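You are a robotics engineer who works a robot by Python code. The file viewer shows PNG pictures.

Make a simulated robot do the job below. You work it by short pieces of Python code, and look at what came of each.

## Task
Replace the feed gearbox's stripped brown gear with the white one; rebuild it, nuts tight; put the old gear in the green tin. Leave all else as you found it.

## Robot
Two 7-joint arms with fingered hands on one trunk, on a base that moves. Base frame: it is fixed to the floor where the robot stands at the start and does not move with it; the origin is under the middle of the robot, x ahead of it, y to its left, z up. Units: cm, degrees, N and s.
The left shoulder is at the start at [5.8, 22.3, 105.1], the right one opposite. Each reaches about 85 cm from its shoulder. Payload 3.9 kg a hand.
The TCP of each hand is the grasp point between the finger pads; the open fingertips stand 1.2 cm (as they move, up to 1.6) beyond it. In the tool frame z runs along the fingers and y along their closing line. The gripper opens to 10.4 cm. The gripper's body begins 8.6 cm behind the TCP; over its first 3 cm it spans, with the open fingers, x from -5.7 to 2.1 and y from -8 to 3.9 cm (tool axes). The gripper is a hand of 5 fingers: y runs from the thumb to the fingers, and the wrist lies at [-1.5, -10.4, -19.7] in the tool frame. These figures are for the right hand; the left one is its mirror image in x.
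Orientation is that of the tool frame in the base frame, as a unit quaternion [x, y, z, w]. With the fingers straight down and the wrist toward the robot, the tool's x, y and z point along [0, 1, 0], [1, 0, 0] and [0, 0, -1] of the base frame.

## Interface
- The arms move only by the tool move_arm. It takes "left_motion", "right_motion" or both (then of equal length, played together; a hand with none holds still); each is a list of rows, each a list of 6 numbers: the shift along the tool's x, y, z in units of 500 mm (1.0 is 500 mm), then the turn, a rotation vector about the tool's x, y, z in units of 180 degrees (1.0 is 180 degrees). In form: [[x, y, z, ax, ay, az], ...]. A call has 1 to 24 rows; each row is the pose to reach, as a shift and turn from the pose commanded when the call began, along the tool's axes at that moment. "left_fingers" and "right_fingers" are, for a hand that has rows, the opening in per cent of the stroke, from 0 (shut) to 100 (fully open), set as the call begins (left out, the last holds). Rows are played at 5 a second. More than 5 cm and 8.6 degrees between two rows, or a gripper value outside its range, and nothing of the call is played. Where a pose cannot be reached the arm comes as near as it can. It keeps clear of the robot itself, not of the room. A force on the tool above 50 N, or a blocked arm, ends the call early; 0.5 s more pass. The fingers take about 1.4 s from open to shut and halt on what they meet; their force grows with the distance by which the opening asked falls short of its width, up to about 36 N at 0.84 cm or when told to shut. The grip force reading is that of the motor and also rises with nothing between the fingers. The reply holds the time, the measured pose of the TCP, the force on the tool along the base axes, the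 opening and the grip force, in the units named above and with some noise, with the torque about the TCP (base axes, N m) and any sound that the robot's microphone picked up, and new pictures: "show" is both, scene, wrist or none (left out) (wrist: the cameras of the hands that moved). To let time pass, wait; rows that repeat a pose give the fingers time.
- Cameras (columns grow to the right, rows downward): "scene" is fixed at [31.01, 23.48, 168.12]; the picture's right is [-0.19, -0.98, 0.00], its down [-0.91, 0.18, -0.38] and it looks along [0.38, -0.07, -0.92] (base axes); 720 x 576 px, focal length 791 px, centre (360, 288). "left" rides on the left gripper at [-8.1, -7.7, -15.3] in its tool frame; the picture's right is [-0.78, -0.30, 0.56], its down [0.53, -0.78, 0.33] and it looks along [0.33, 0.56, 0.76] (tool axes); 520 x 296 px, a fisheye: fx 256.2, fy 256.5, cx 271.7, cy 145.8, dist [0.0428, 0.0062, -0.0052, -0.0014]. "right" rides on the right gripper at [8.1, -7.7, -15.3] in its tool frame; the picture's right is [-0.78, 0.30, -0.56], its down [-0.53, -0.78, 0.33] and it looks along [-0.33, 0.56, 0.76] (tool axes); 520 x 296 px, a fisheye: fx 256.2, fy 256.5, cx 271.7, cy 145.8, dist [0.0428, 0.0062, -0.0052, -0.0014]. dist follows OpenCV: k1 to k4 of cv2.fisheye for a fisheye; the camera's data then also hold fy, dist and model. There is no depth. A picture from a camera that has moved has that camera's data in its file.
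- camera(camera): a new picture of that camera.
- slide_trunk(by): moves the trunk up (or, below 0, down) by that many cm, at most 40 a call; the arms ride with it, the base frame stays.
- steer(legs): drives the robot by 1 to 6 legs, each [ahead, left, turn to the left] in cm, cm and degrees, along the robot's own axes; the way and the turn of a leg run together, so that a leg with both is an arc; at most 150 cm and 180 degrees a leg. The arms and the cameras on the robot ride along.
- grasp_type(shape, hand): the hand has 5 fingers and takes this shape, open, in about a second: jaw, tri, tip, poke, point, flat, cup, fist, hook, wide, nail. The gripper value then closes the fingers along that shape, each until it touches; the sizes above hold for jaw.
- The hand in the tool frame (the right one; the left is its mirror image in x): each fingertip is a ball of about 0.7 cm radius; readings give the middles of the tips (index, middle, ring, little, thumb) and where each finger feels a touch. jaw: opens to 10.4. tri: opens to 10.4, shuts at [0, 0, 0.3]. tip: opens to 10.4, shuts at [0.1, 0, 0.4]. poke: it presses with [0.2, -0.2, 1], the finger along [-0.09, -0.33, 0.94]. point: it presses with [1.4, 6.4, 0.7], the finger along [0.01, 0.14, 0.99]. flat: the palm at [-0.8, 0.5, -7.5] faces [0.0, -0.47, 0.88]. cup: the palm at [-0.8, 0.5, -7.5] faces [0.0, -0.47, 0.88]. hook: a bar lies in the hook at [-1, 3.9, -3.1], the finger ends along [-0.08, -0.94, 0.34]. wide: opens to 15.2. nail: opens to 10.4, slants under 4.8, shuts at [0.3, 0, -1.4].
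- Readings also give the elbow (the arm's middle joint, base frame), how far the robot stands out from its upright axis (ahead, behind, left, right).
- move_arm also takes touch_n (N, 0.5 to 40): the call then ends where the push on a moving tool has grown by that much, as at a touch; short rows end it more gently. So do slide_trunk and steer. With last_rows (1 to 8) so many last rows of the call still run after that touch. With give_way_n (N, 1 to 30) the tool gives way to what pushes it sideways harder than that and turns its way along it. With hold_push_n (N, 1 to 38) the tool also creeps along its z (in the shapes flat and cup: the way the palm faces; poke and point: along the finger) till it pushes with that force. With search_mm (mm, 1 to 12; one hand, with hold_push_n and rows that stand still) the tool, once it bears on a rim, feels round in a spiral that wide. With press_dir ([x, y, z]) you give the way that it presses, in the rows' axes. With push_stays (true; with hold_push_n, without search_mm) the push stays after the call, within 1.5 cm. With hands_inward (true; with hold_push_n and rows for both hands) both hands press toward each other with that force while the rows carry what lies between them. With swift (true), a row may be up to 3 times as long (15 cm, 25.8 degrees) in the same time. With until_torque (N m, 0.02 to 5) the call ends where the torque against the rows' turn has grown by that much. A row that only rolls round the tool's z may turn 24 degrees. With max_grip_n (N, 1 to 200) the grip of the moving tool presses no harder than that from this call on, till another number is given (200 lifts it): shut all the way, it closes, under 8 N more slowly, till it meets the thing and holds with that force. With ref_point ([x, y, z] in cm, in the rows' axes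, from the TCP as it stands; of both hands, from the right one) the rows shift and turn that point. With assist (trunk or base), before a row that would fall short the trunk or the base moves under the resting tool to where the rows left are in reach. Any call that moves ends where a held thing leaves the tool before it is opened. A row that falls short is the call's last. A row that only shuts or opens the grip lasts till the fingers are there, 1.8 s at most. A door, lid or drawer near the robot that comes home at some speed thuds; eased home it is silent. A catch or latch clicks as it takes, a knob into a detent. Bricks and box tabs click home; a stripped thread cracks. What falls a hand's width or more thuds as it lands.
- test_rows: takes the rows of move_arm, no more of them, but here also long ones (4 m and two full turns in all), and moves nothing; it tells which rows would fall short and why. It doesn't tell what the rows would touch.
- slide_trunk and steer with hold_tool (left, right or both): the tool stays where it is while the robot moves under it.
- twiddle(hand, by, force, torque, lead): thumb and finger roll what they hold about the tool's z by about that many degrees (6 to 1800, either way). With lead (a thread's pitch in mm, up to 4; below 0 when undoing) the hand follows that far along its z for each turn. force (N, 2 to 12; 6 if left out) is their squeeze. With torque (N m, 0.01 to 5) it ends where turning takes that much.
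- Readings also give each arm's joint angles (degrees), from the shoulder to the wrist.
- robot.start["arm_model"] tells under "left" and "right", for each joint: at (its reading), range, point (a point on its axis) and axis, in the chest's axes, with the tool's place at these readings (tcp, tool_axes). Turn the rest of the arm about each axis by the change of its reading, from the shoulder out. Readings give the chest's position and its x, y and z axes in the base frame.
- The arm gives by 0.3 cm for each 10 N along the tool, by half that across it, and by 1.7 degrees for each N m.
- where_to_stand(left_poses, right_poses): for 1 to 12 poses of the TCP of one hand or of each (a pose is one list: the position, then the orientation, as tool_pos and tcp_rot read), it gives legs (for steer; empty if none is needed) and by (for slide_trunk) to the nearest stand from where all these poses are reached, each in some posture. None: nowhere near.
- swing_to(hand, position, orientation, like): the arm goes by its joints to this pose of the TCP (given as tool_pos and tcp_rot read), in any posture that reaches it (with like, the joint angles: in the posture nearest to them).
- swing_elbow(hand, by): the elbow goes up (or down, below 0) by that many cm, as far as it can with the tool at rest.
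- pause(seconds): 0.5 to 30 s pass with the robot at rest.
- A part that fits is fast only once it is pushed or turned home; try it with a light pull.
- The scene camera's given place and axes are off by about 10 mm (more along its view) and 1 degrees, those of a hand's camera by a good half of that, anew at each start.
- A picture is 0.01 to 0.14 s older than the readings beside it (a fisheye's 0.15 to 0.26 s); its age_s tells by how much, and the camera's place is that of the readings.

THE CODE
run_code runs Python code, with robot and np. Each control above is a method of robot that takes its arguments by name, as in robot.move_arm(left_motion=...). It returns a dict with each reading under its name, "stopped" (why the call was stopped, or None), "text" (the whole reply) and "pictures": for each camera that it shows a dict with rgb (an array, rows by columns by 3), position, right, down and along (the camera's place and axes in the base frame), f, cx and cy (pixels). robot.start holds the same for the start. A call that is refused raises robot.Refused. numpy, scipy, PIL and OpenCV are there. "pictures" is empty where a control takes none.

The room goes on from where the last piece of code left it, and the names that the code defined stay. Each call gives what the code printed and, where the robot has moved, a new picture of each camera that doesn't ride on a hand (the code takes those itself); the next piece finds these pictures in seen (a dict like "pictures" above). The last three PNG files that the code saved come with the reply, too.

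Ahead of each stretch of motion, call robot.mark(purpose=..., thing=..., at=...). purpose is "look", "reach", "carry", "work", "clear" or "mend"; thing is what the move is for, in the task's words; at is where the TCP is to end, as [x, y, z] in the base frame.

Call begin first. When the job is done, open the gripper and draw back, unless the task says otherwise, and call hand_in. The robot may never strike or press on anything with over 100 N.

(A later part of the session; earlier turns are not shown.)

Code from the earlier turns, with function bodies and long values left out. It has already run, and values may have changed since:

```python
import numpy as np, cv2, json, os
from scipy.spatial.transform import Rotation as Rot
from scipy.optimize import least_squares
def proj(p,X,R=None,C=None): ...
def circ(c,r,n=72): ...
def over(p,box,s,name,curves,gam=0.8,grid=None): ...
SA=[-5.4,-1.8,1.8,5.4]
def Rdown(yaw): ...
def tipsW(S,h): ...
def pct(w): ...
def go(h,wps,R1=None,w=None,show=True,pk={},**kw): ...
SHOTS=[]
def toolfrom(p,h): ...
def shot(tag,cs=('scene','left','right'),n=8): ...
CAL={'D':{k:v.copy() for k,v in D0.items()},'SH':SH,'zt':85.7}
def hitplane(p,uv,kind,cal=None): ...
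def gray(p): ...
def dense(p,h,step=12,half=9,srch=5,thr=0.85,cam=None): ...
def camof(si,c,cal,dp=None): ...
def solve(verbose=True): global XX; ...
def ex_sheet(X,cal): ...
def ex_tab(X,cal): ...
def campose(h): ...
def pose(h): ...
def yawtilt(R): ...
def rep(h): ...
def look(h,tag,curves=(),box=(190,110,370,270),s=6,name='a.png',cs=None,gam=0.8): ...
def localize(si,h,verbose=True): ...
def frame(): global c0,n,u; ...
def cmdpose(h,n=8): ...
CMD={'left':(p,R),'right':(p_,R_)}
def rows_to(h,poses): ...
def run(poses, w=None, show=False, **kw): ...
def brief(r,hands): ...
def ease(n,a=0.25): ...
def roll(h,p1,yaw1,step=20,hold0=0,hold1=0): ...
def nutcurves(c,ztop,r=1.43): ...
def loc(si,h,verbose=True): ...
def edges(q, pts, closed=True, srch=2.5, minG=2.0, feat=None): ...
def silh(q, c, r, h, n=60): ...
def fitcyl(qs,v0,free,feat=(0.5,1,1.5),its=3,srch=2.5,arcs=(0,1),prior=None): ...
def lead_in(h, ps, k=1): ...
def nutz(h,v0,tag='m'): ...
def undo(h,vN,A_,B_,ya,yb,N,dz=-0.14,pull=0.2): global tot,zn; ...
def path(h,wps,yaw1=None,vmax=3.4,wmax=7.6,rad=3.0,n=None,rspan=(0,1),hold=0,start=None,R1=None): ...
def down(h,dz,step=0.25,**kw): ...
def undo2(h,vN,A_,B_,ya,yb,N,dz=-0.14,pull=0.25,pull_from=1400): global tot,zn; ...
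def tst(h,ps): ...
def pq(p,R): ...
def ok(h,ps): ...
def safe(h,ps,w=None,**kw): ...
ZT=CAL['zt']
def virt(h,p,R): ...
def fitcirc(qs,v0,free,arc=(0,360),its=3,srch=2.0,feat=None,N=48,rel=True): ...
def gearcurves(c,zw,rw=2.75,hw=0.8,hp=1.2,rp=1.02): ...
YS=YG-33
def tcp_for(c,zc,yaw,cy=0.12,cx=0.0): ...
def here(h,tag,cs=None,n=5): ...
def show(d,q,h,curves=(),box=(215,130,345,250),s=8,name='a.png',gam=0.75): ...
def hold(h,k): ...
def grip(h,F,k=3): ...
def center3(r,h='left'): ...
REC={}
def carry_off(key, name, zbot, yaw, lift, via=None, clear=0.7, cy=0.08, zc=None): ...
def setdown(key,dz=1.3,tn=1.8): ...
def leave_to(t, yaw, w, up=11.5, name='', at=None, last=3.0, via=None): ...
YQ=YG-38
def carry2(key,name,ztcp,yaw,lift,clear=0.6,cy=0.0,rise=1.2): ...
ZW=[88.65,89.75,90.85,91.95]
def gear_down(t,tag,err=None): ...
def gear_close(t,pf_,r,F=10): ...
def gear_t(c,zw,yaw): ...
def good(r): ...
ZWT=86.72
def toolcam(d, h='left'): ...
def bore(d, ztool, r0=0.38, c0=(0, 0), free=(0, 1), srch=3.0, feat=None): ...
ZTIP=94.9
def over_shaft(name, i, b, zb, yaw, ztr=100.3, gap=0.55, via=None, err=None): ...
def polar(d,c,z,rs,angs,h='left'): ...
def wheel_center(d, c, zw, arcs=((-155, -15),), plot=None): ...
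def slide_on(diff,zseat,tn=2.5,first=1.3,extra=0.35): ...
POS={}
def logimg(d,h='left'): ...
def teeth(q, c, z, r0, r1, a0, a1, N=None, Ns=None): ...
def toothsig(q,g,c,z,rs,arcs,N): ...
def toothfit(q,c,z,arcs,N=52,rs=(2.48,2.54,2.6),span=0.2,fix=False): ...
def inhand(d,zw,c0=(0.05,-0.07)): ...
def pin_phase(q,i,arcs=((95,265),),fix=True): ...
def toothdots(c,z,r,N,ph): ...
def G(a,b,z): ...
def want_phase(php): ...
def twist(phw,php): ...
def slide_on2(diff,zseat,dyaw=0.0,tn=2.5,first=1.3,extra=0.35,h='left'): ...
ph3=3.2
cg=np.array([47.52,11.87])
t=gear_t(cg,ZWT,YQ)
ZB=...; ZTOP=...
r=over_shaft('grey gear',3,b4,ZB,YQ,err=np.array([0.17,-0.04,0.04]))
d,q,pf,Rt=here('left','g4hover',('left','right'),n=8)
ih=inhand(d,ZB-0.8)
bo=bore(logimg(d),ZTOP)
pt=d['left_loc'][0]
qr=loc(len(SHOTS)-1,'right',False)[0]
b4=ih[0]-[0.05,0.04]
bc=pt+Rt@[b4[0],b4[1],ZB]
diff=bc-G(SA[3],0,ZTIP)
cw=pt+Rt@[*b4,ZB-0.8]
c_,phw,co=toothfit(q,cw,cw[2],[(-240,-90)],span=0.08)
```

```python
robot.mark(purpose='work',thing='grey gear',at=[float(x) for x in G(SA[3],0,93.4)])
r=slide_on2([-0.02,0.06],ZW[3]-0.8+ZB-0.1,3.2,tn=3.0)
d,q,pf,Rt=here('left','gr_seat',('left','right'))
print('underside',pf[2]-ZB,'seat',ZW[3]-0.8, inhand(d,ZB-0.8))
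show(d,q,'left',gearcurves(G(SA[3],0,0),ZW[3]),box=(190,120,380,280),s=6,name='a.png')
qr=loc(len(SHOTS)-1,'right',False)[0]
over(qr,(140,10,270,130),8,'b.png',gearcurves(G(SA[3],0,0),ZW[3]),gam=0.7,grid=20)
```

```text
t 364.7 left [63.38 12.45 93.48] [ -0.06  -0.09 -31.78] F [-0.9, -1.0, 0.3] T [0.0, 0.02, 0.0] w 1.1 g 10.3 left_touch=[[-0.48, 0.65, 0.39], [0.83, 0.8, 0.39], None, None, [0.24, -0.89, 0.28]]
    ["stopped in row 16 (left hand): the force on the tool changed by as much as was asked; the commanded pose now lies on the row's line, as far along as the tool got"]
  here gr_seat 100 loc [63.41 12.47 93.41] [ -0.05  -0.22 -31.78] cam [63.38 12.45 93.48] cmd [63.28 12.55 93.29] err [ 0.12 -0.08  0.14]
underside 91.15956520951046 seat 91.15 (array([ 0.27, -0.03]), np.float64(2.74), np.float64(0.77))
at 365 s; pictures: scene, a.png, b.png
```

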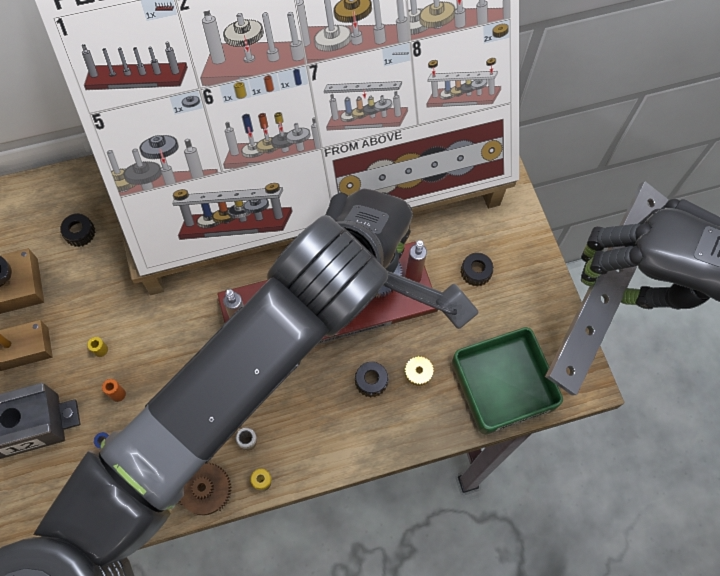

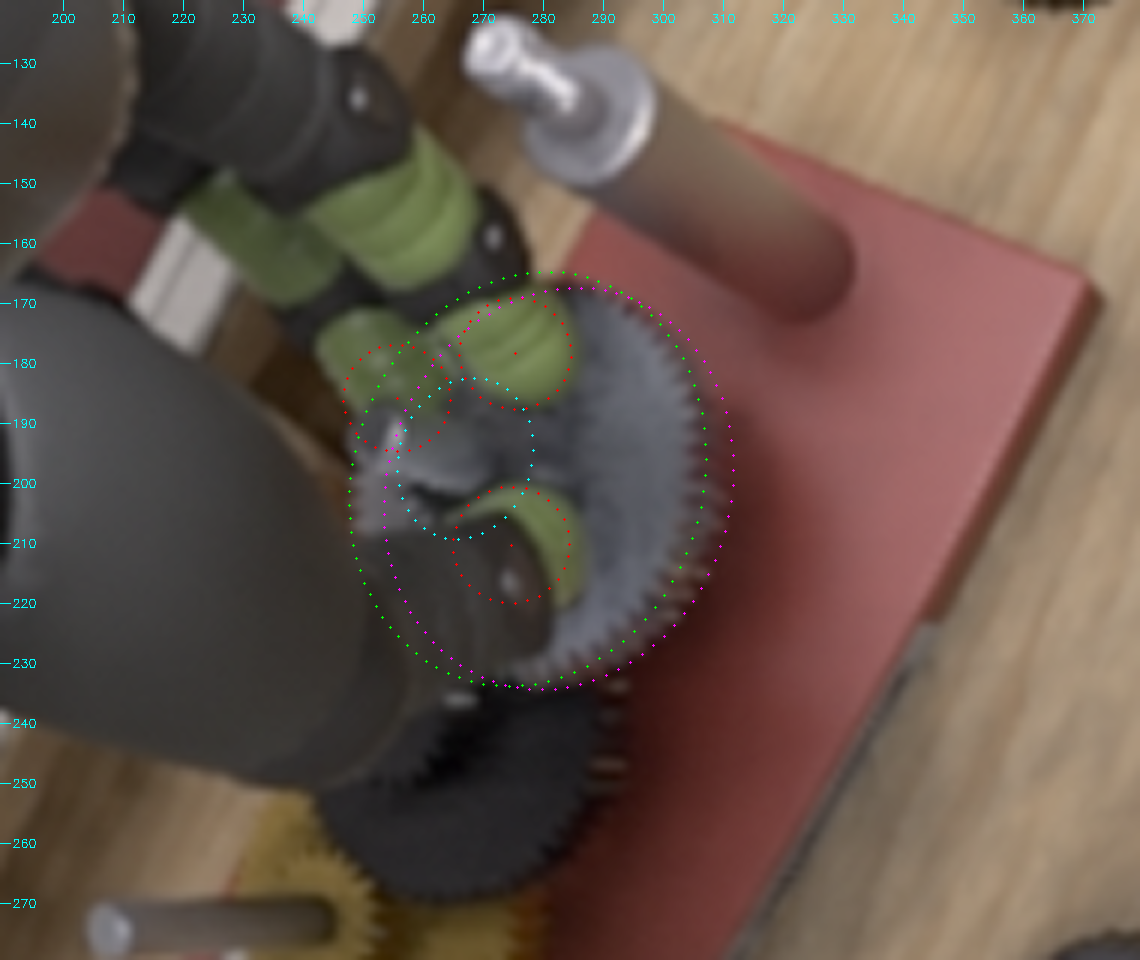

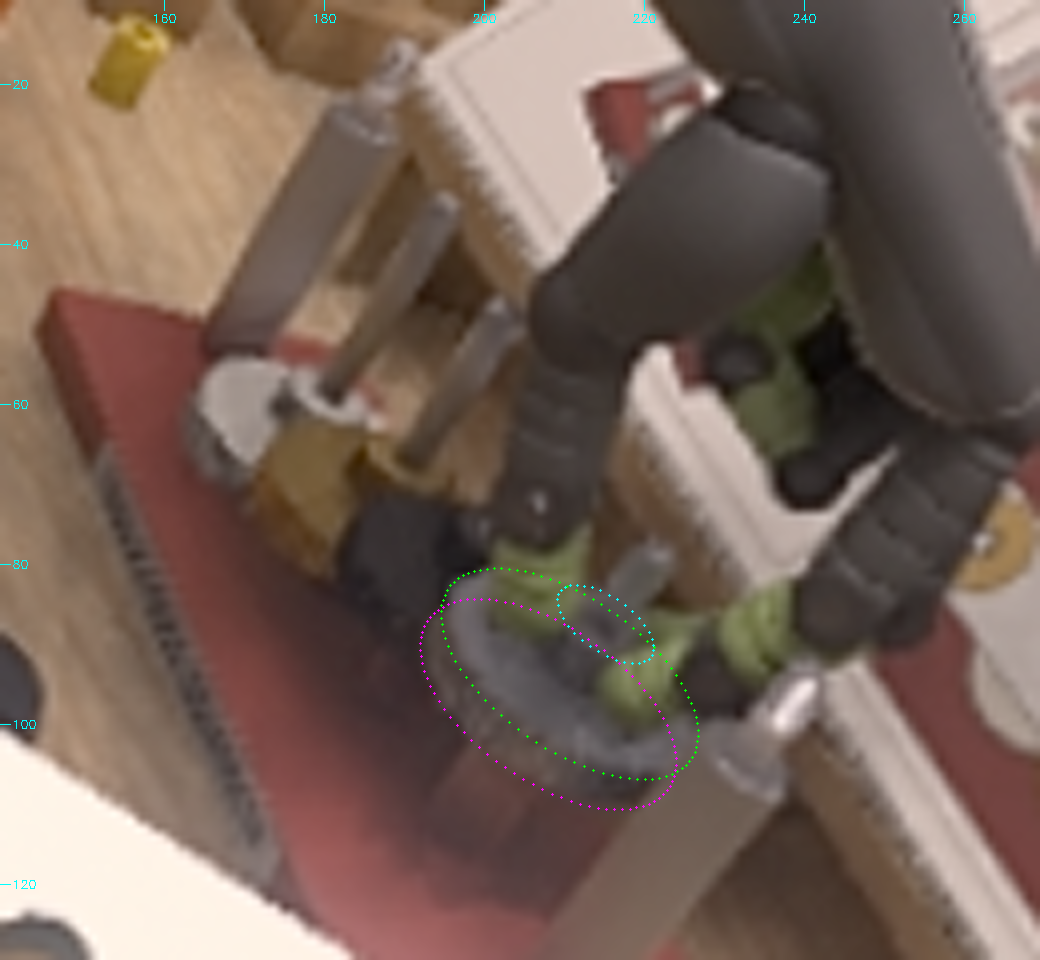

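```python
for k in ('sp1','sp2','sp3'):
    print(k,{a:(b if not isinstance(b,tuple) else (b[0],yawtilt(b[1]))) for a,b in REC[k].items()},POS[k])
print([ (i,s_['tag']) for i,s_ in enumerate(SHOTS) if 40<i<66])
qs=camof(96,'scene',CAL)
cv=[]
for k in ('sp1','sp2','sp3'):
    L=POS[k][2]-ZT
    v,n_,m_=fitcyl([qs],[*POS[k],0.8,L],[0,1]); print(k,v,n_,m_)
    cv+=[circ(POS[k],0.8,30),(circ([*POS[k][:2],ZT],0.8,30),(255,0,255))]
over(qs,(70,320,150,470),7,'a.png',cv)
print(YS)
```

```text
sp1 {'cmd': (array([62.67, 23.54, 93.35]), array([  0.  ,   0.  , -29.66])), 'pf': array([62.8 , 23.5 , 93.49]), 'park_cmd': (array([52.34, 43.08, 89.52]), array([  0.01,  -0.02, -25.03])), 'park_pf': array([52.5, 43. , 89.6]), 'park_si': 56} [52.38 43.03 90.28]
sp2 {'cmd': (array([62.76, 19.95, 93.47]), array([  0.  ,   0.  , -29.66])), 'pf': array([62.86, 19.99, 93.59]), 'park_cmd': (array([57.82, 42.05, 88.48]), array([ -0.01,   0.02, -24.99])), 'park_pf': array([57.92, 42.05, 88.58]), 'park_si': 52} [58.03 41.94 89.18]
sp3 {'cmd': (array([63.04, 16.42, 93.51]), array([  0.  ,   0.  , -29.66])), 'pf': array([63.24, 16.46, 93.64]), 'park_cmd': (array([63.24, 43.32, 87.41]), array([  0.01,   0.01, -20.01])), 'park_pf': array([63.41, 43.35, 87.48]), 'park_si': 48} [63.37 43.25 88.08]
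[(41, 'abovePlate2'), (42, 'plateGrip'), (43, 'plateUp'), (44, 'open'), (45, 'aboveSp3'), (46, 'sp3grip'), (47, 'sp3over'), (48, 'sp3_set'), (49, 'aboveSp2'), (50, 'sp2grip'), (51, 'sp2over'), (52, 'sp2_set'), (53, 'aboveSp1'), (54, 'sp1grip'), (55, 'sp1over'), (56, 'sp1_set'), (57, 'aboveG4'), (58, 'g4grip'), (59, 'g4grip2'), (60, 'g4open'), (61, 'g4grip3'), (62, 'g4up'), (63, 'g4over'), (64, 'g4_set'), (65, 'aboveG3')]
sp1 [52.4  43.03 90.28  0.8   4.35] 60 0.3486296033772875
sp2 [58.04 41.95 89.18  0.8   3.25] 60 0.3438003705278013
sp3 [63.39 43.26 88.08  0.8   2.15] 60 0.358830544689761
-29.66450344172369
at 365 s; pictures: a.png
```

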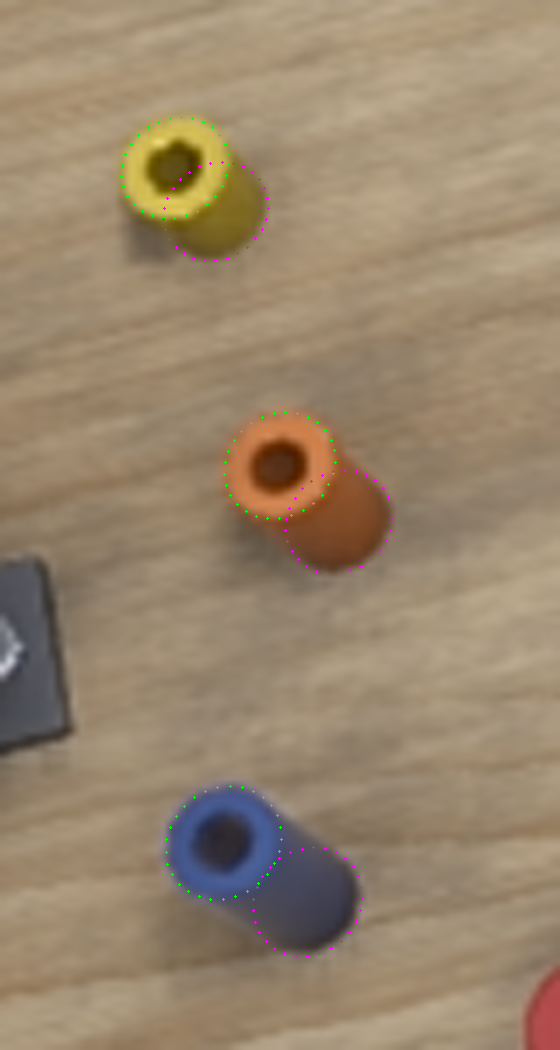

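```python
def sp_t(k,yaw): return np.array([POS[k][0],POS[k][1],POS[k][2]-0.68])-Rdown(yaw)@[0.05,0.08,0]
POS['sp1'][:2]=[52.40,43.03];POS['sp2'][:2]=[58.04,41.95];POS['sp3'][:2]=[63.39,43.26]
t=sp_t('sp1',-25)
r=leave_to(t,-25,2.7,up=6.3,name='blue spacer',last=2.6)
d,q,pf,Rt=here('left','sp1_pre',('left',))
v,n_,m_=fitcyl([q],[*POS['sp1'],0.8,4.35],[0,1]); print(v,n_,m_,fitcirc([q],[*POS['sp1'],0.4],[0,1]))
show(d,q,'left',[circ(POS['sp1'],0.8,30),circ(POS['sp1'],0.4,20),(circ([*POS['sp1'][:2],ZT],0.8,30),(255,0,255))],box=(220,130,370,270),s=7,name='a.png',gam=0.7)
```

```text
t 370.1 left [52.52 43.29 92.4 ] [ -0.    -0.08 -25.31] F [0.6, 0.0, -0.1] T [-0.01, -0.03, 0.03] w 2.79 g 0.1
  here sp1_pre 101 loc [52.39 43.23 92.31] [ -0.07  -0.09 -25.28] cam [52.52 43.29 92.4 ] cmd [52.31 43.02 92.2 ] err [0.12 0.23 0.13]
[52.39 43.04 90.28  0.8   4.35] 60 0.44756836694867813 (array([52.4 , 43.05, 90.28,  0.4 ]), 48, np.float64(0.25))
at 370 s; pictures: scene, a.png
```

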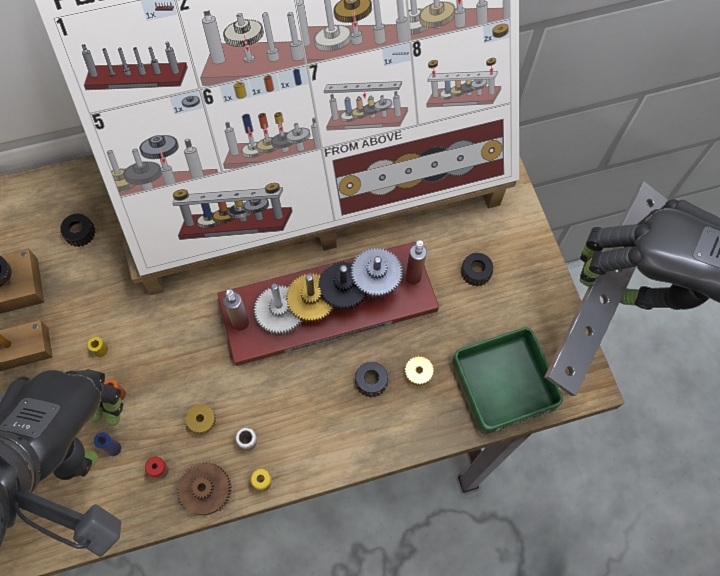

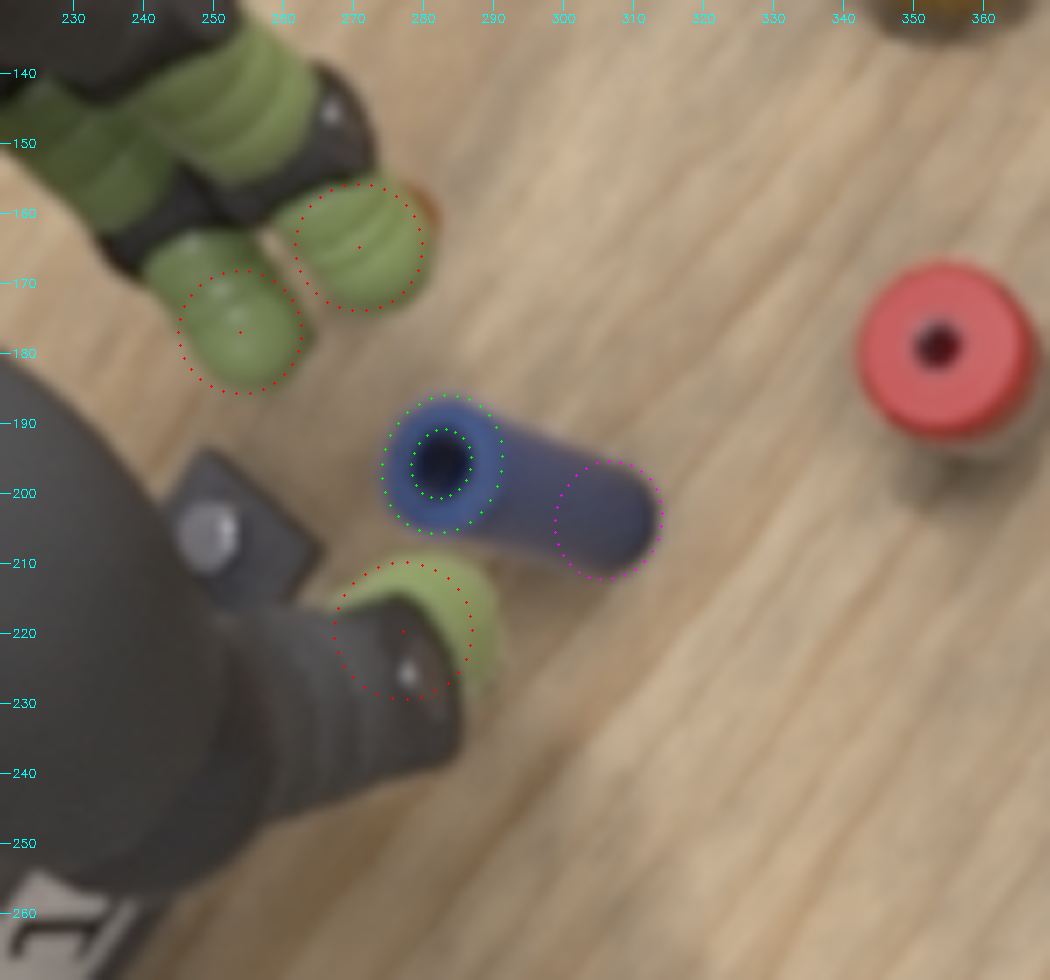

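```python
def sp_grip(k,t,err):
    r,d,q,pf,Rt=gear_down(t,k+'_down',err=np.array(err))
    if np.abs(pf-t).max()>0.3: print('too far off'); return r,d,q,pf,Rt
    p,R=CMD['left']; e=t-pf; sh=np.array([e[0],e[1],0])*0.8
    r=run({'left':[(p+sh,R),(p+sh+[0,0,0.001],R),(p+sh,R)]},{'left':0},max_grip_n=8)
    print('  tips',[r['left_fingertips'][i] for i in (0,1,4)],center3(r),good(r))
    d,q,pf,Rt=here('left',k+'_grip2',n=6)
    return r,d,q,pf,Rt
r,d,q,pf,Rt=sp_grip('sp1',t,[0.1,0.05,0.08])
show(d,q,'left',[circ(POS['sp1'],0.75,30),circ(POS['sp1'],0.38,20),(circ([*POS['sp1'][:2],ZT],0.75,30),(255,0,255))],box=(235,150,325,240),s=10,name='a.png',gam=0.7)
```

```text
t 371.2 left [52.25 42.99 89.61] [ -0.07  -0.12 -25.27] F [0.3, -0.5, 0.0] T [0.02, -0.03, -0.01] w 2.79 g 0.1 left_mean force=[0.2, 0.01, -0.2]
  here sp1_down 102 loc [52.33 42.99 89.59] [ -0.11  -0.04 -25.33] cam [52.25 42.99 89.61] cmd [52.21 42.97 89.52] err [0.1  0.02 0.07]
  off [-0.   -0.03 -0.01]
t 372.9 left [52.39 42.89 89.61] [ -0.05  -0.17 -25.21] F [-0.5, -0.5, 0.8] T [-0.04, 0.02, -0.01] w 0.68 g 7.8 left_mean force=[-0.03, 0.15, 0.17] left_touch=[[-0.48, 0.39, 0.43], [0.48, 0.69, 0.37], None, None, [0.0, -0.69, 0.28]]
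  tips [[-0.89, 0.71, 0.56], [0.85, 0.96, 0.33], [-0.04, -1.26, 0.12]] (array([ 0.1 , -0.03]), np.float64(1.2390118138148394)) True
  here sp1_grip2 103 loc [52.39 43.04 89.62] [ -0.08  -0.07 -25.31] cam [52.39 42.89 89.61] cmd [52.21 42.99 89.52] err [0.19 0.   0.1 ]
at 373 s; pictures: scene, a.png
```

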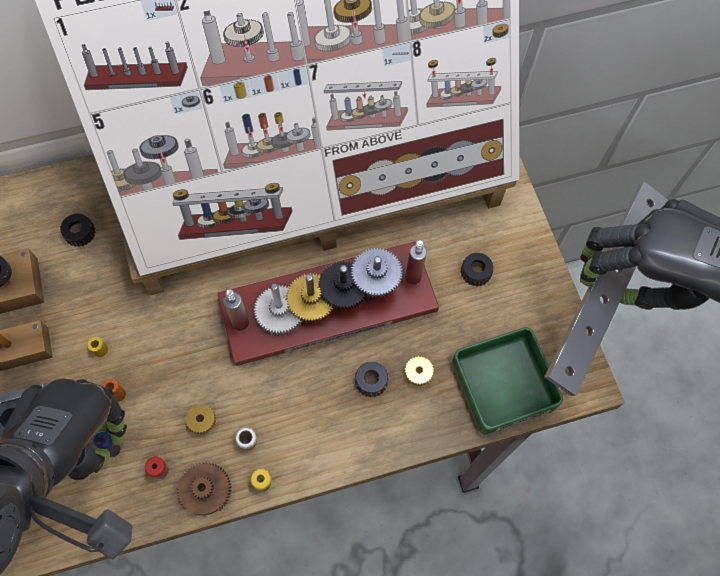

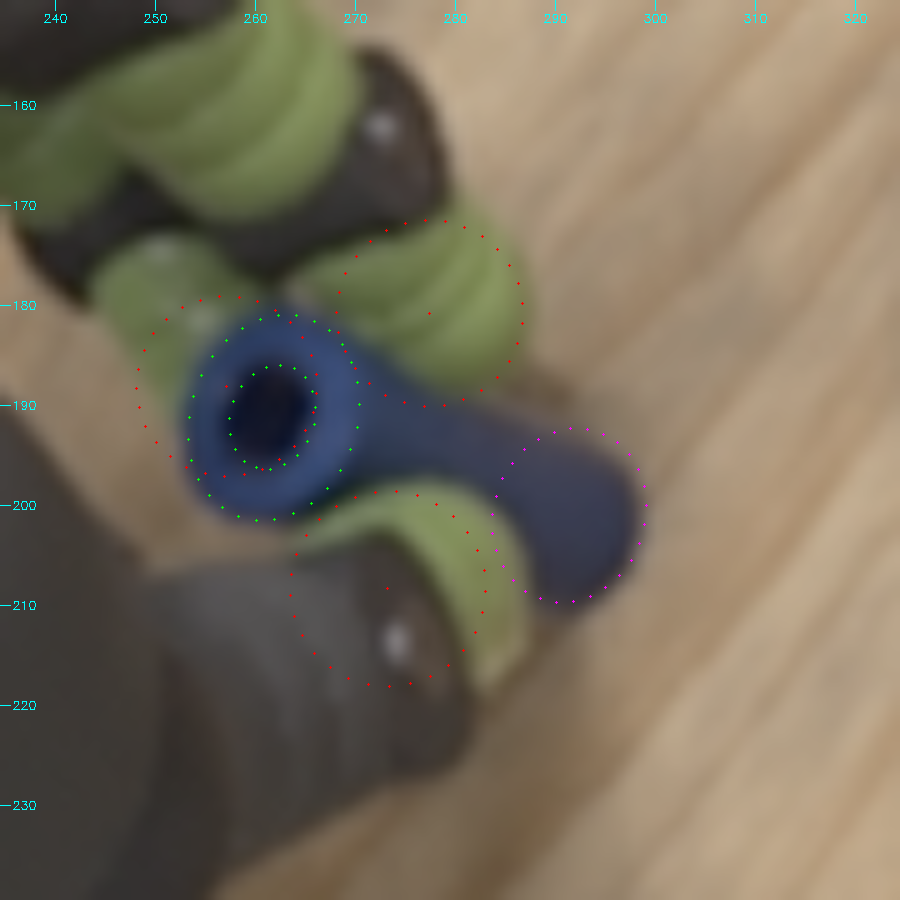

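```python
ZB=pf[2]-ZT; LS=4.35; print(ZB)
r=over_shaft('blue spacer',0,[0.07,-0.05],ZB,YS,ztr=101.5,gap=0.5,err=np.array([0.14,-0.05,0.05]))
d,q,pf,Rt=here('left','sp1hover',('left','right'),n=8)
pt=d['left_loc'][0]; qr=loc(len(SHOTS)-1,'right',False)[0]
def tubecurves(q,top,bot,r,N=14):
    w=np.array(q['position'])-bot; a0=np.arctan2(w[1],w[0]); da=np.arccos(min(1,r/np.hypot(w[0],w[1])))
    out=[]
    for s in (-1,1):
        o=r*np.array([np.cos(a0+s*da),np.sin(a0+s*da),0]); out.append((np.linspace(0.05,0.95,N),np.tile(o,(N,1))))
    a=a0+np.linspace(-da,da,N); out.append((np.ones(N),r*np.c_[np.cos(a),np.sin(a),0*a]))
    a=a0+np.linspace(-np.pi,np.pi,2*N); out.append((np.zeros(2*N),r*np.c_[np.cos(a),np.sin(a),0*a]))
    return out
def tubepts(top,bot,f,o): return top+(bot-top)*f[:,None]+o
def tubedraw(q,top,bot,r=0.78): return [tubepts(top,bot,f,o) for f,o in tubecurves(q,top,bot,r)]
top=pt+Rt@[0.05,0.0,ZB-LS]; bot=pt+Rt@[0.07,-0.05,ZB]; print(bot-G(SA[0],0,ZTIP))
tips=[(circ(G(SA[i],0,ZTIP),0.33,24),(255,255,0)) for i in range(4)]
over(q,(240,150,330,240),10,'a.png',tips+tubedraw(q,top,bot),gam=0.7)
over(qr,(165,5,235,80),14,'b.png',tips+tubedraw(qr,top,bot),gam=0.7)
```

```text
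3.689327893717575
t 377.5 left [62.89 23.37 99.2 ] [  0.16   0.11 -29.53] F [-1.3, 0.1, 1.2] T [0.0, 0.01, -0.01] w 0.67 g 7.8 left_mean force=[-0.15, -0.04, 0.17] left_touch=[[-0.48, 0.42, 0.36], [0.5, 0.73, 0.39], None, None, [-0.02, -0.74, 0.32]]
  here sp1hover 104 loc [62.87 23.45 99.2 ] [  0.15  -0.03 -29.48] cam [62.89 23.37 99.2 ] cmd [62.71 23.44 99.04] err [ 0.16 -0.01  0.16]
[0.02 0.07 0.61]
at 377 s; pictures: scene, a.png, b.png
```

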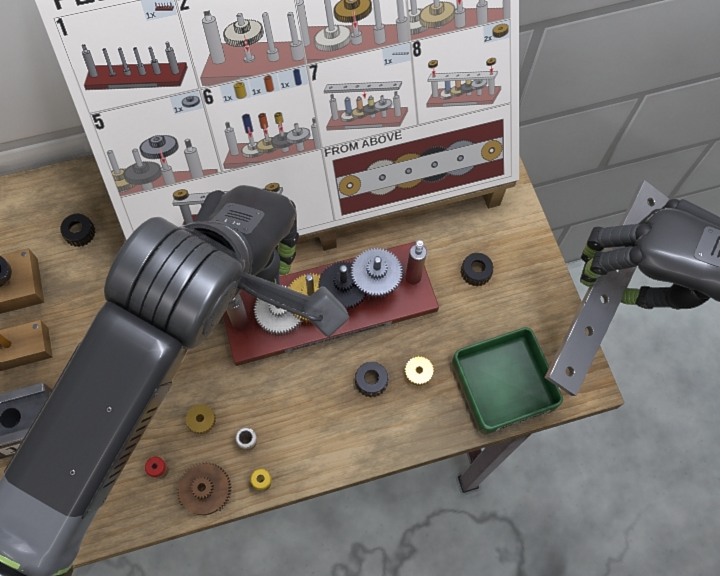

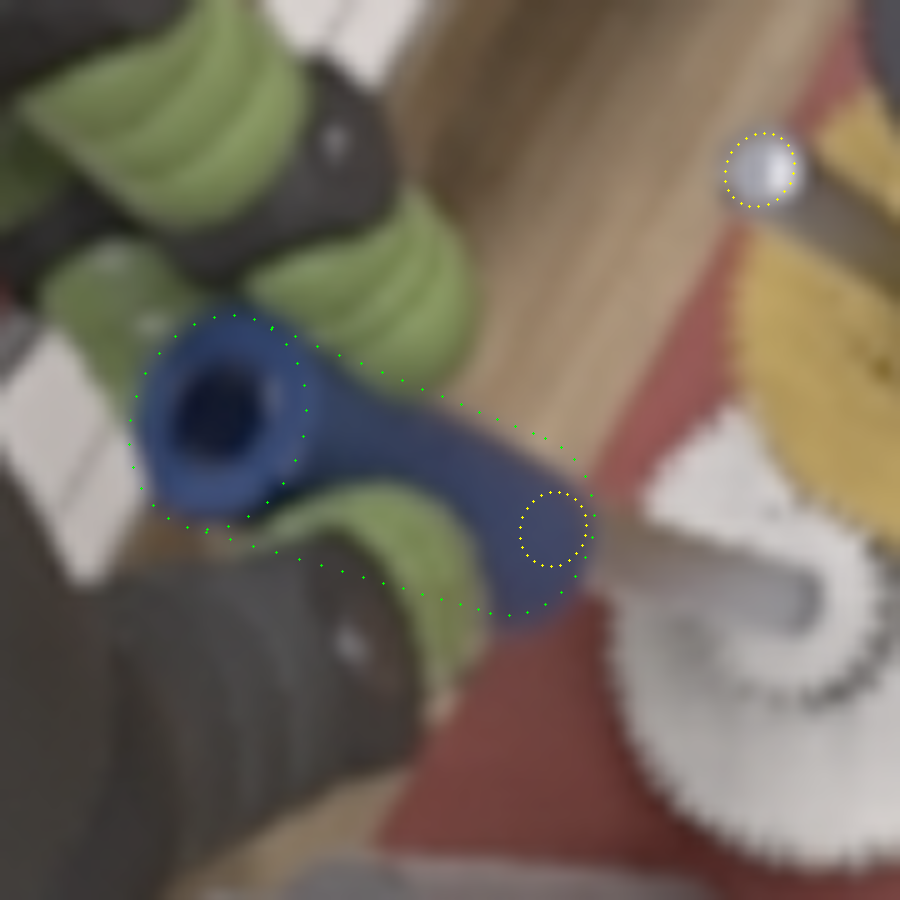

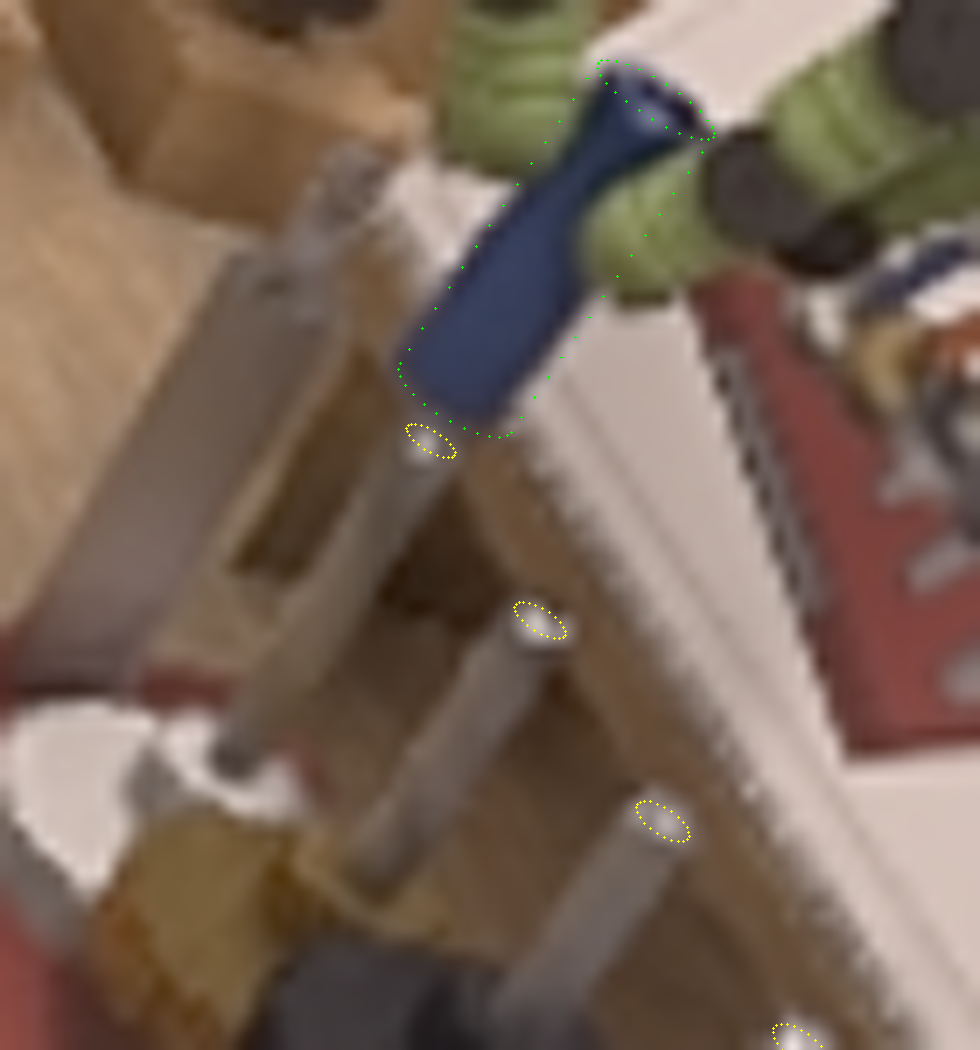

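```python
def fittube(qs,top,bot,r=0.76,its=4,use=None,fmin=0.5,zfree=False):
    v=np.r_[top[:2],bot[:2],0.0,r]; v0=v.copy()
    TB=lambda v:(np.array([v[0],v[1],top[2]+v[4]]),np.array([v[2],v[3],bot[2]+v[4]]))
    for it in range(its):
        E=[]; T,B=TB(v)
        for qi,q in enumerate(qs):
            for ci,(f,o) in enumerate(tubecurves(q,T,B,1.0)):
                if use and ci not in use[qi]: continue
                if ci<2: f=np.linspace(fmin,0.95,len(f))
                e=edges(q,tubepts(T,B,f,o*v[5]),srch=3.5 if it==0 else 1.5,feat=(0.6,1.3,1.5))
                if e: ii=[x[0] for x in e]; E.append((q,f[ii],o[ii],np.array([x[1] for x in e]),np.array([x[2] for x in e]),np.array([x[3] for x in e])))
        def fn(w):
            T,B=TB(w)
            return np.concatenate([((proj(q,tubepts(T,B,f,o*w[5]))-uv)*nr).sum(1)/0.3*np.sqrt(np.minimum(g/6,1)) for q,f,o,uv,nr,g in E]+[[(w[4])/(0.1 if zfree else 0.01),(w[5]-r)/0.02]])
        o_=least_squares(fn,v,loss='cauchy'); v=o_.x
    T,B=TB(v); return T,B,v[5],len(o_.fun),round(np.median(np.abs(o_.fun))*0.3,2)
bot0=pt+Rt@[0.07,-0.25,ZB]
for qs_ in ([q],[q,qr]):
    T,B,rr,n_,m_=fittube(qs_,top,bot0); print(T,B,rr,n_,m_,'bot-tip',B-G(SA[0],0,ZTIP),'tilt deg',np.degrees((T-B)[:2]/LS),'tool',Rt.T@(T-pt),Rt.T@(B-pt))
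for i in (1,2,3): print(i,fitcirc([q],[*G(SA[i],0,ZTIP),0.33],[0,1],srch=2.0)[0]-[*G(SA[i],0,ZTIP),0])
over(q,(240,150,330,240),10,'a.png',tips+tubedraw(q,T,B,rr),gam=0.7)
over(qr,(165,5,235,80),14,'b.png',tips+tubedraw(qr,T,B,rr),gam=0.7)
```

```text
[62.86 23.42 99.86] [62.78 23.72 95.51] 0.7819666274360537 59 0.13 bot-tip [-0.06  0.25  0.61] tilt deg [ 1.05 -4.02] tool [-0.03  0.01 -0.66] [ 0.19 -0.21  3.69]
[62.88 23.43 99.86] [62.77 23.7  95.52] 0.7661645366638379 120 0.15 bot-tip [-0.07  0.23  0.62] tilt deg [ 1.36 -3.63] tool [-0.01  0.02 -0.67] [ 0.16 -0.21  3.68]
1 [-0.05  0.01  0.    0.33]
2 [-0.03 -0.03  0.    0.33]
3 [-0.11 -0.09  0.    0.33]
at 377 s; pictures: a.png, b.png
```

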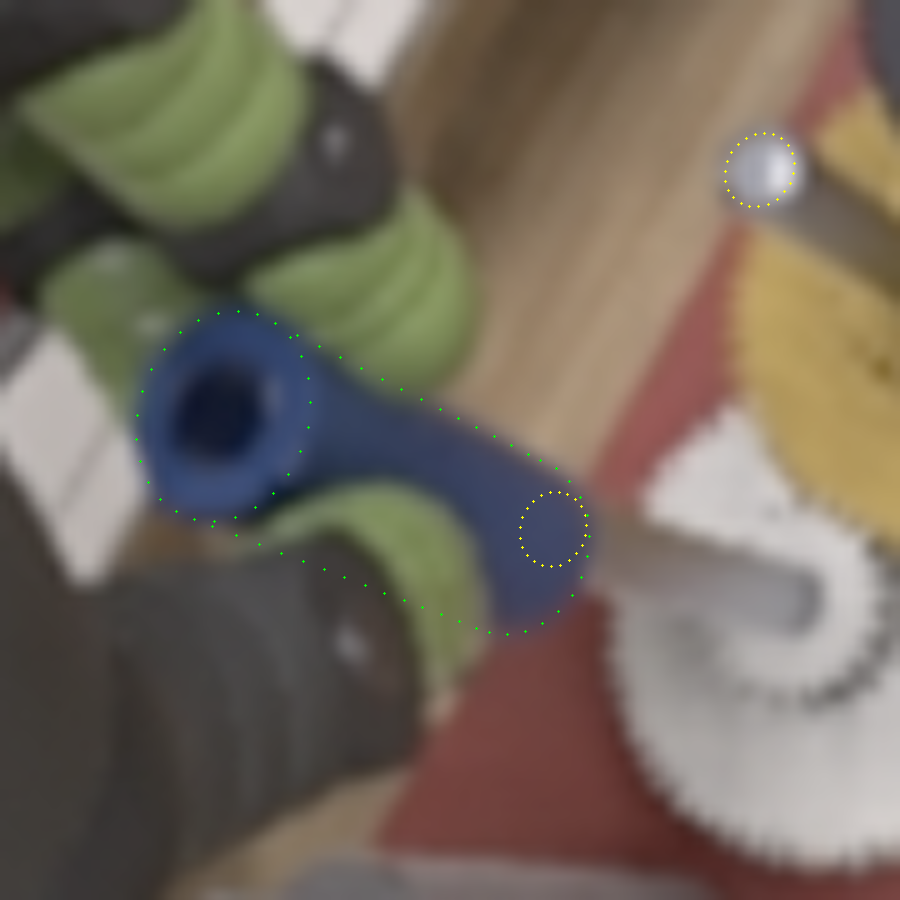

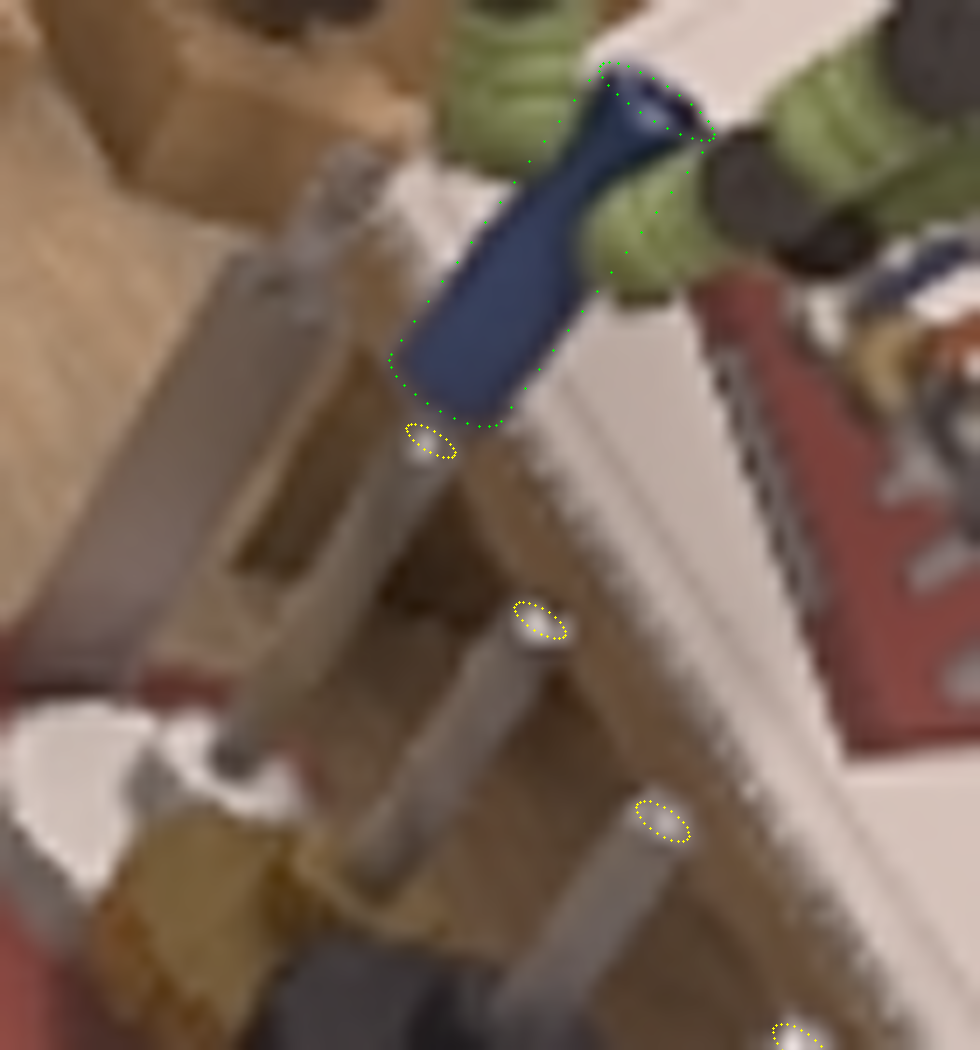

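```python
TIPOFF=np.array([-0.04,0.01,0])
def level_tube(T,B,pt,i,dz=0.25):
    p,R=CMD['left']; a=(T-B)/np.linalg.norm(T-B); rv=np.cross(a,[0,0,1.]); Q=Rot.from_rotvec(rv/np.linalg.norm(rv)*np.arcsin(np.linalg.norm(rv)))
    B1=pt+Q.apply(B-pt); sh=G(SA[i],0,ZTIP)+TIPOFF-B1; sh[2]=-dz
    print('  rot',np.degrees(Q.as_rotvec()),'shift',sh)
    ps=[(p+sh*f,Rot.from_rotvec(Q.as_rotvec()*f).as_matrix()@R) for f in (0.35,0.8,1,1,1)]
    return ps
robot.mark(purpose='work',thing='blue spacer',at=[float(x) for x in G(SA[0],0,93.5)])
tT,tB=Rt.T@(T-pt),Rt.T@(B-pt)
r=safe('left',level_tube(T,B,pt,0))
def meas_tube(tag,i,tT,tB,L,box=(165,5,235,80)):
    d,q,pf,Rt=here('left',tag,('left','right'),n=8); pt=d['left_loc'][0]; qr=loc(len(SHOTS)-1,'right',False)[0]
    T,B,rr,n_,m_=fittube([q,qr],pt+Rt@tT,pt+Rt@tB); df=B-G(SA[i],0,ZTIP)-TIPOFF
    print('  fit',rr,n_,m_,'bot-tip',df,'tilt deg',np.degrees((T-B)[:2]/L),'tool',Rt.T@(T-pt),Rt.T@(B-pt))
    over(q,(240,150,330,240),10,'a.png',tips+tubedraw(q,T,B,rr),gam=0.7); over(qr,box,14,'b.png',tips+tubedraw(qr,T,B,rr),gam=0.7)
    return d,q,pf,Rt,pt,T,B,df
d,q,pf,Rt,pt,T,B,df=meas_tube('sp1lev',0,tT,tB,LS)
```

```text
rot [-3.62 -1.36  0.  ] shift [-0.06  0.01 -0.25]
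t 378.7 left [62.82 23.44 98.96] [ -3.1   -2.2  -29.75] F [0.8, 0.0, -0.2] T [-0.01, 0.02, 0.01] w 0.63 g 7.7 left_mean force=[-0.12, -0.4, -0.03] left_touch=[[-0.53, 0.37, 0.34], [0.53, 0.61, 0.46], None, None, [0.02, -0.65, 0.36]]
  here sp1lev 105 loc [62.74 23.47 98.92] [ -3.26  -2.28 -29.9 ] cam [62.82 23.44 98.96] cmd [62.65 23.45 98.79] err [0.11 0.01 0.15]
  fit 0.7746795664331704 116 0.17 bot-tip [-0.05  0.02  0.32] tilt deg [-0.23 -0.41] tool [-0.03  0.03 -0.66] [ 0.2  -0.2   3.69]
at 379 s; pictures: scene, a.png, b.png
```

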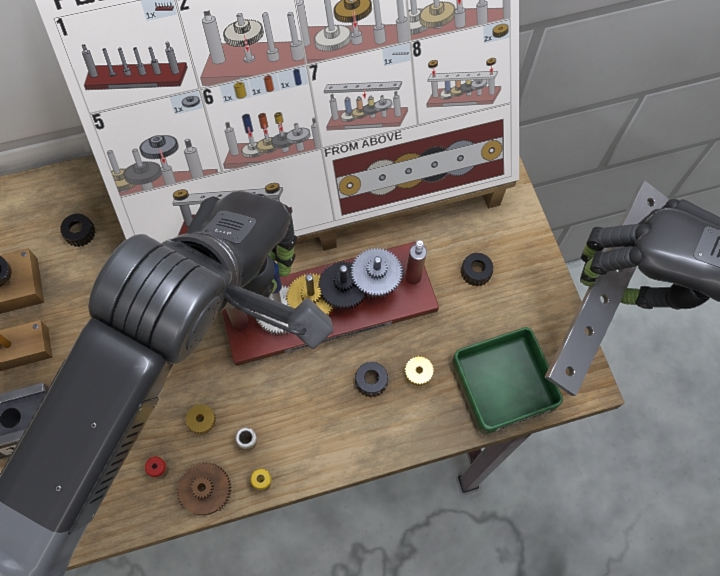

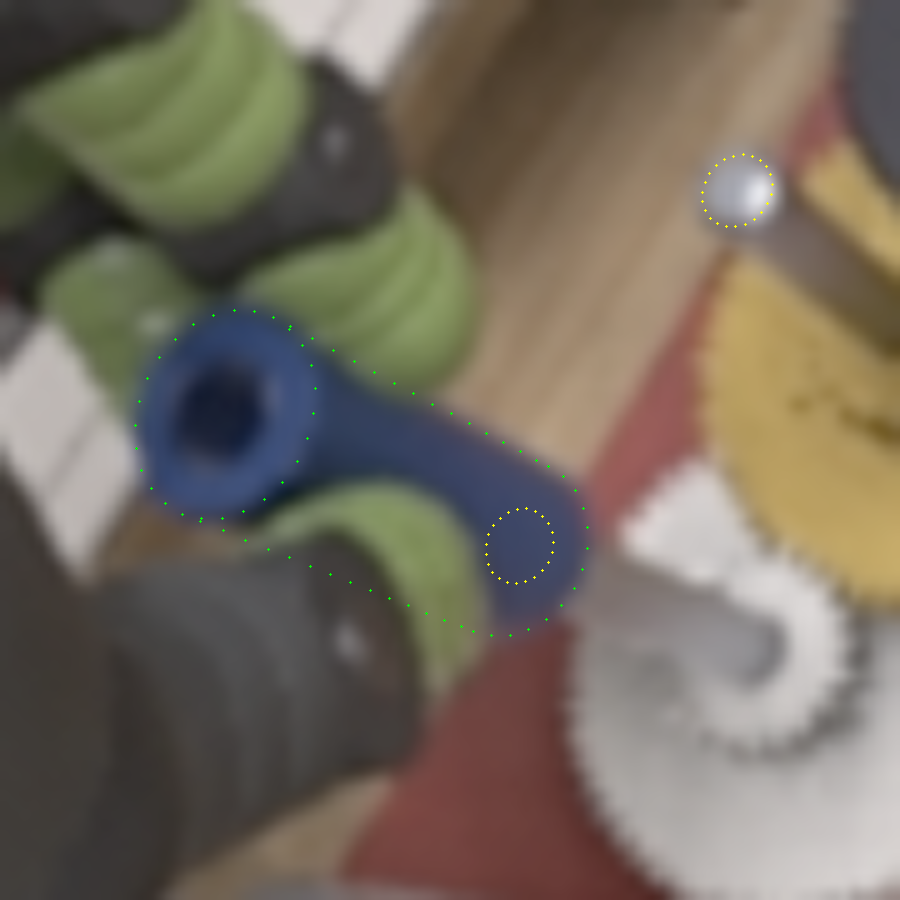

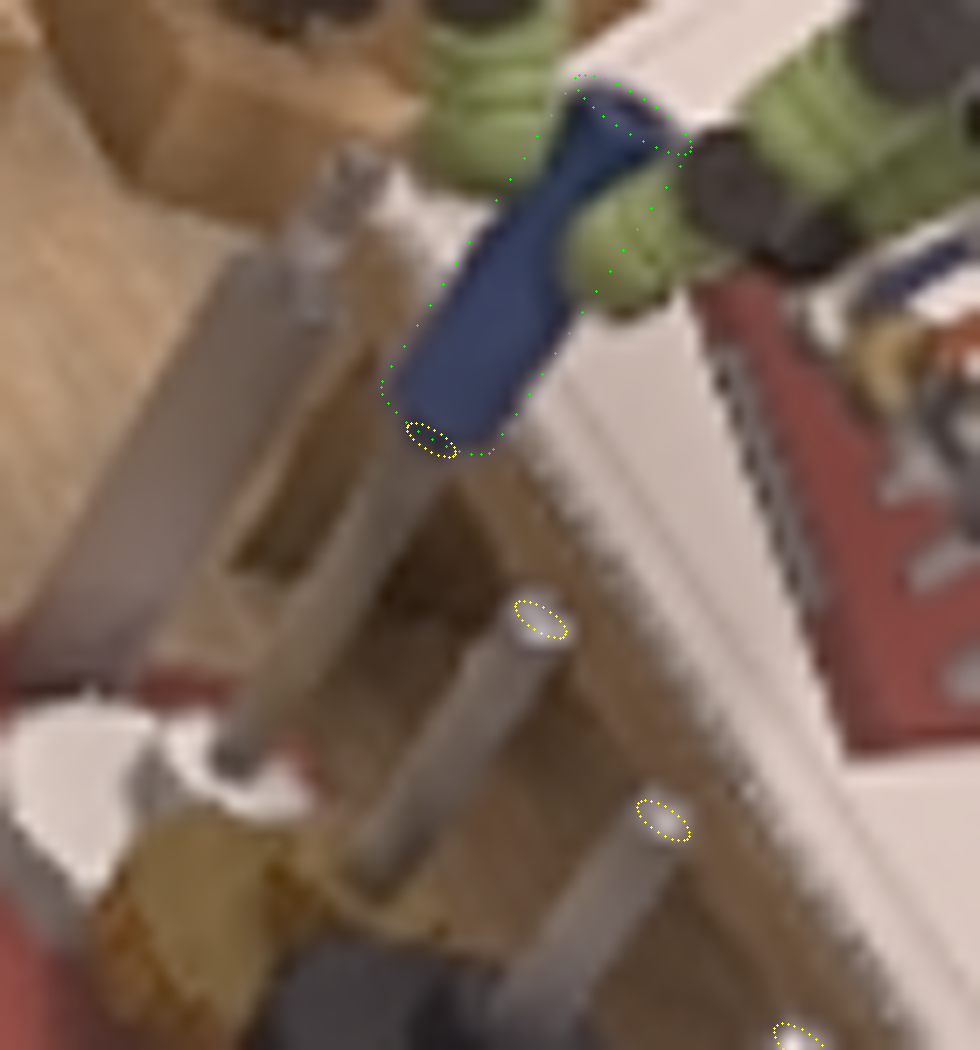

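```python
r=slide_on2([-0.05,0.02],ZW[0]+1.2+ZB-0.12,0.0,tn=2.2,first=0.9)
d,q,pf,Rt=here('left','sp1seat',('left','right'))
print('underside',pf[2]-ZB,'seat',ZW[0]+1.2)
qr=loc(len(SHOTS)-1,'right',False)[0]
T,B=G(SA[0],0,94.2),G(SA[0],0,89.85)
over(q,(220,130,350,260),7,'a.png',tips+tubedraw(q,T,B),gam=0.7); over(qr,(160,15,230,90),14,'b.png',tips+tubedraw(qr,T,B),gam=0.7)
```

```text
t 380.0 left [62.82 23.51 98.6 ] [ -3.06  -2.07 -29.81] F [0.1, 0.9, 2.0] T [0.02, -0.01, 0.0] w 0.61 g 8.3 left_touch=[[-0.63, 0.27, 0.37], [0.47, 0.61, 0.54], None, None, [-0.08, -0.77, 0.26]]
    ["stopped in row 4 (left hand): the force on the tool changed by as much as was asked; the commanded pose now lies on the row's line, as far along as the tool got"]
  here sp1seat 106 loc [62.84 23.35 98.7 ] [ -3.07  -2.21 -29.78] cam [62.82 23.51 98.6 ] cmd [62.71 23.44 98.59] err [ 0.12 -0.05  0.08]
underside 94.98147404409934 seat 89.85000000000001
at 380 s; pictures: scene, a.png, b.png
```

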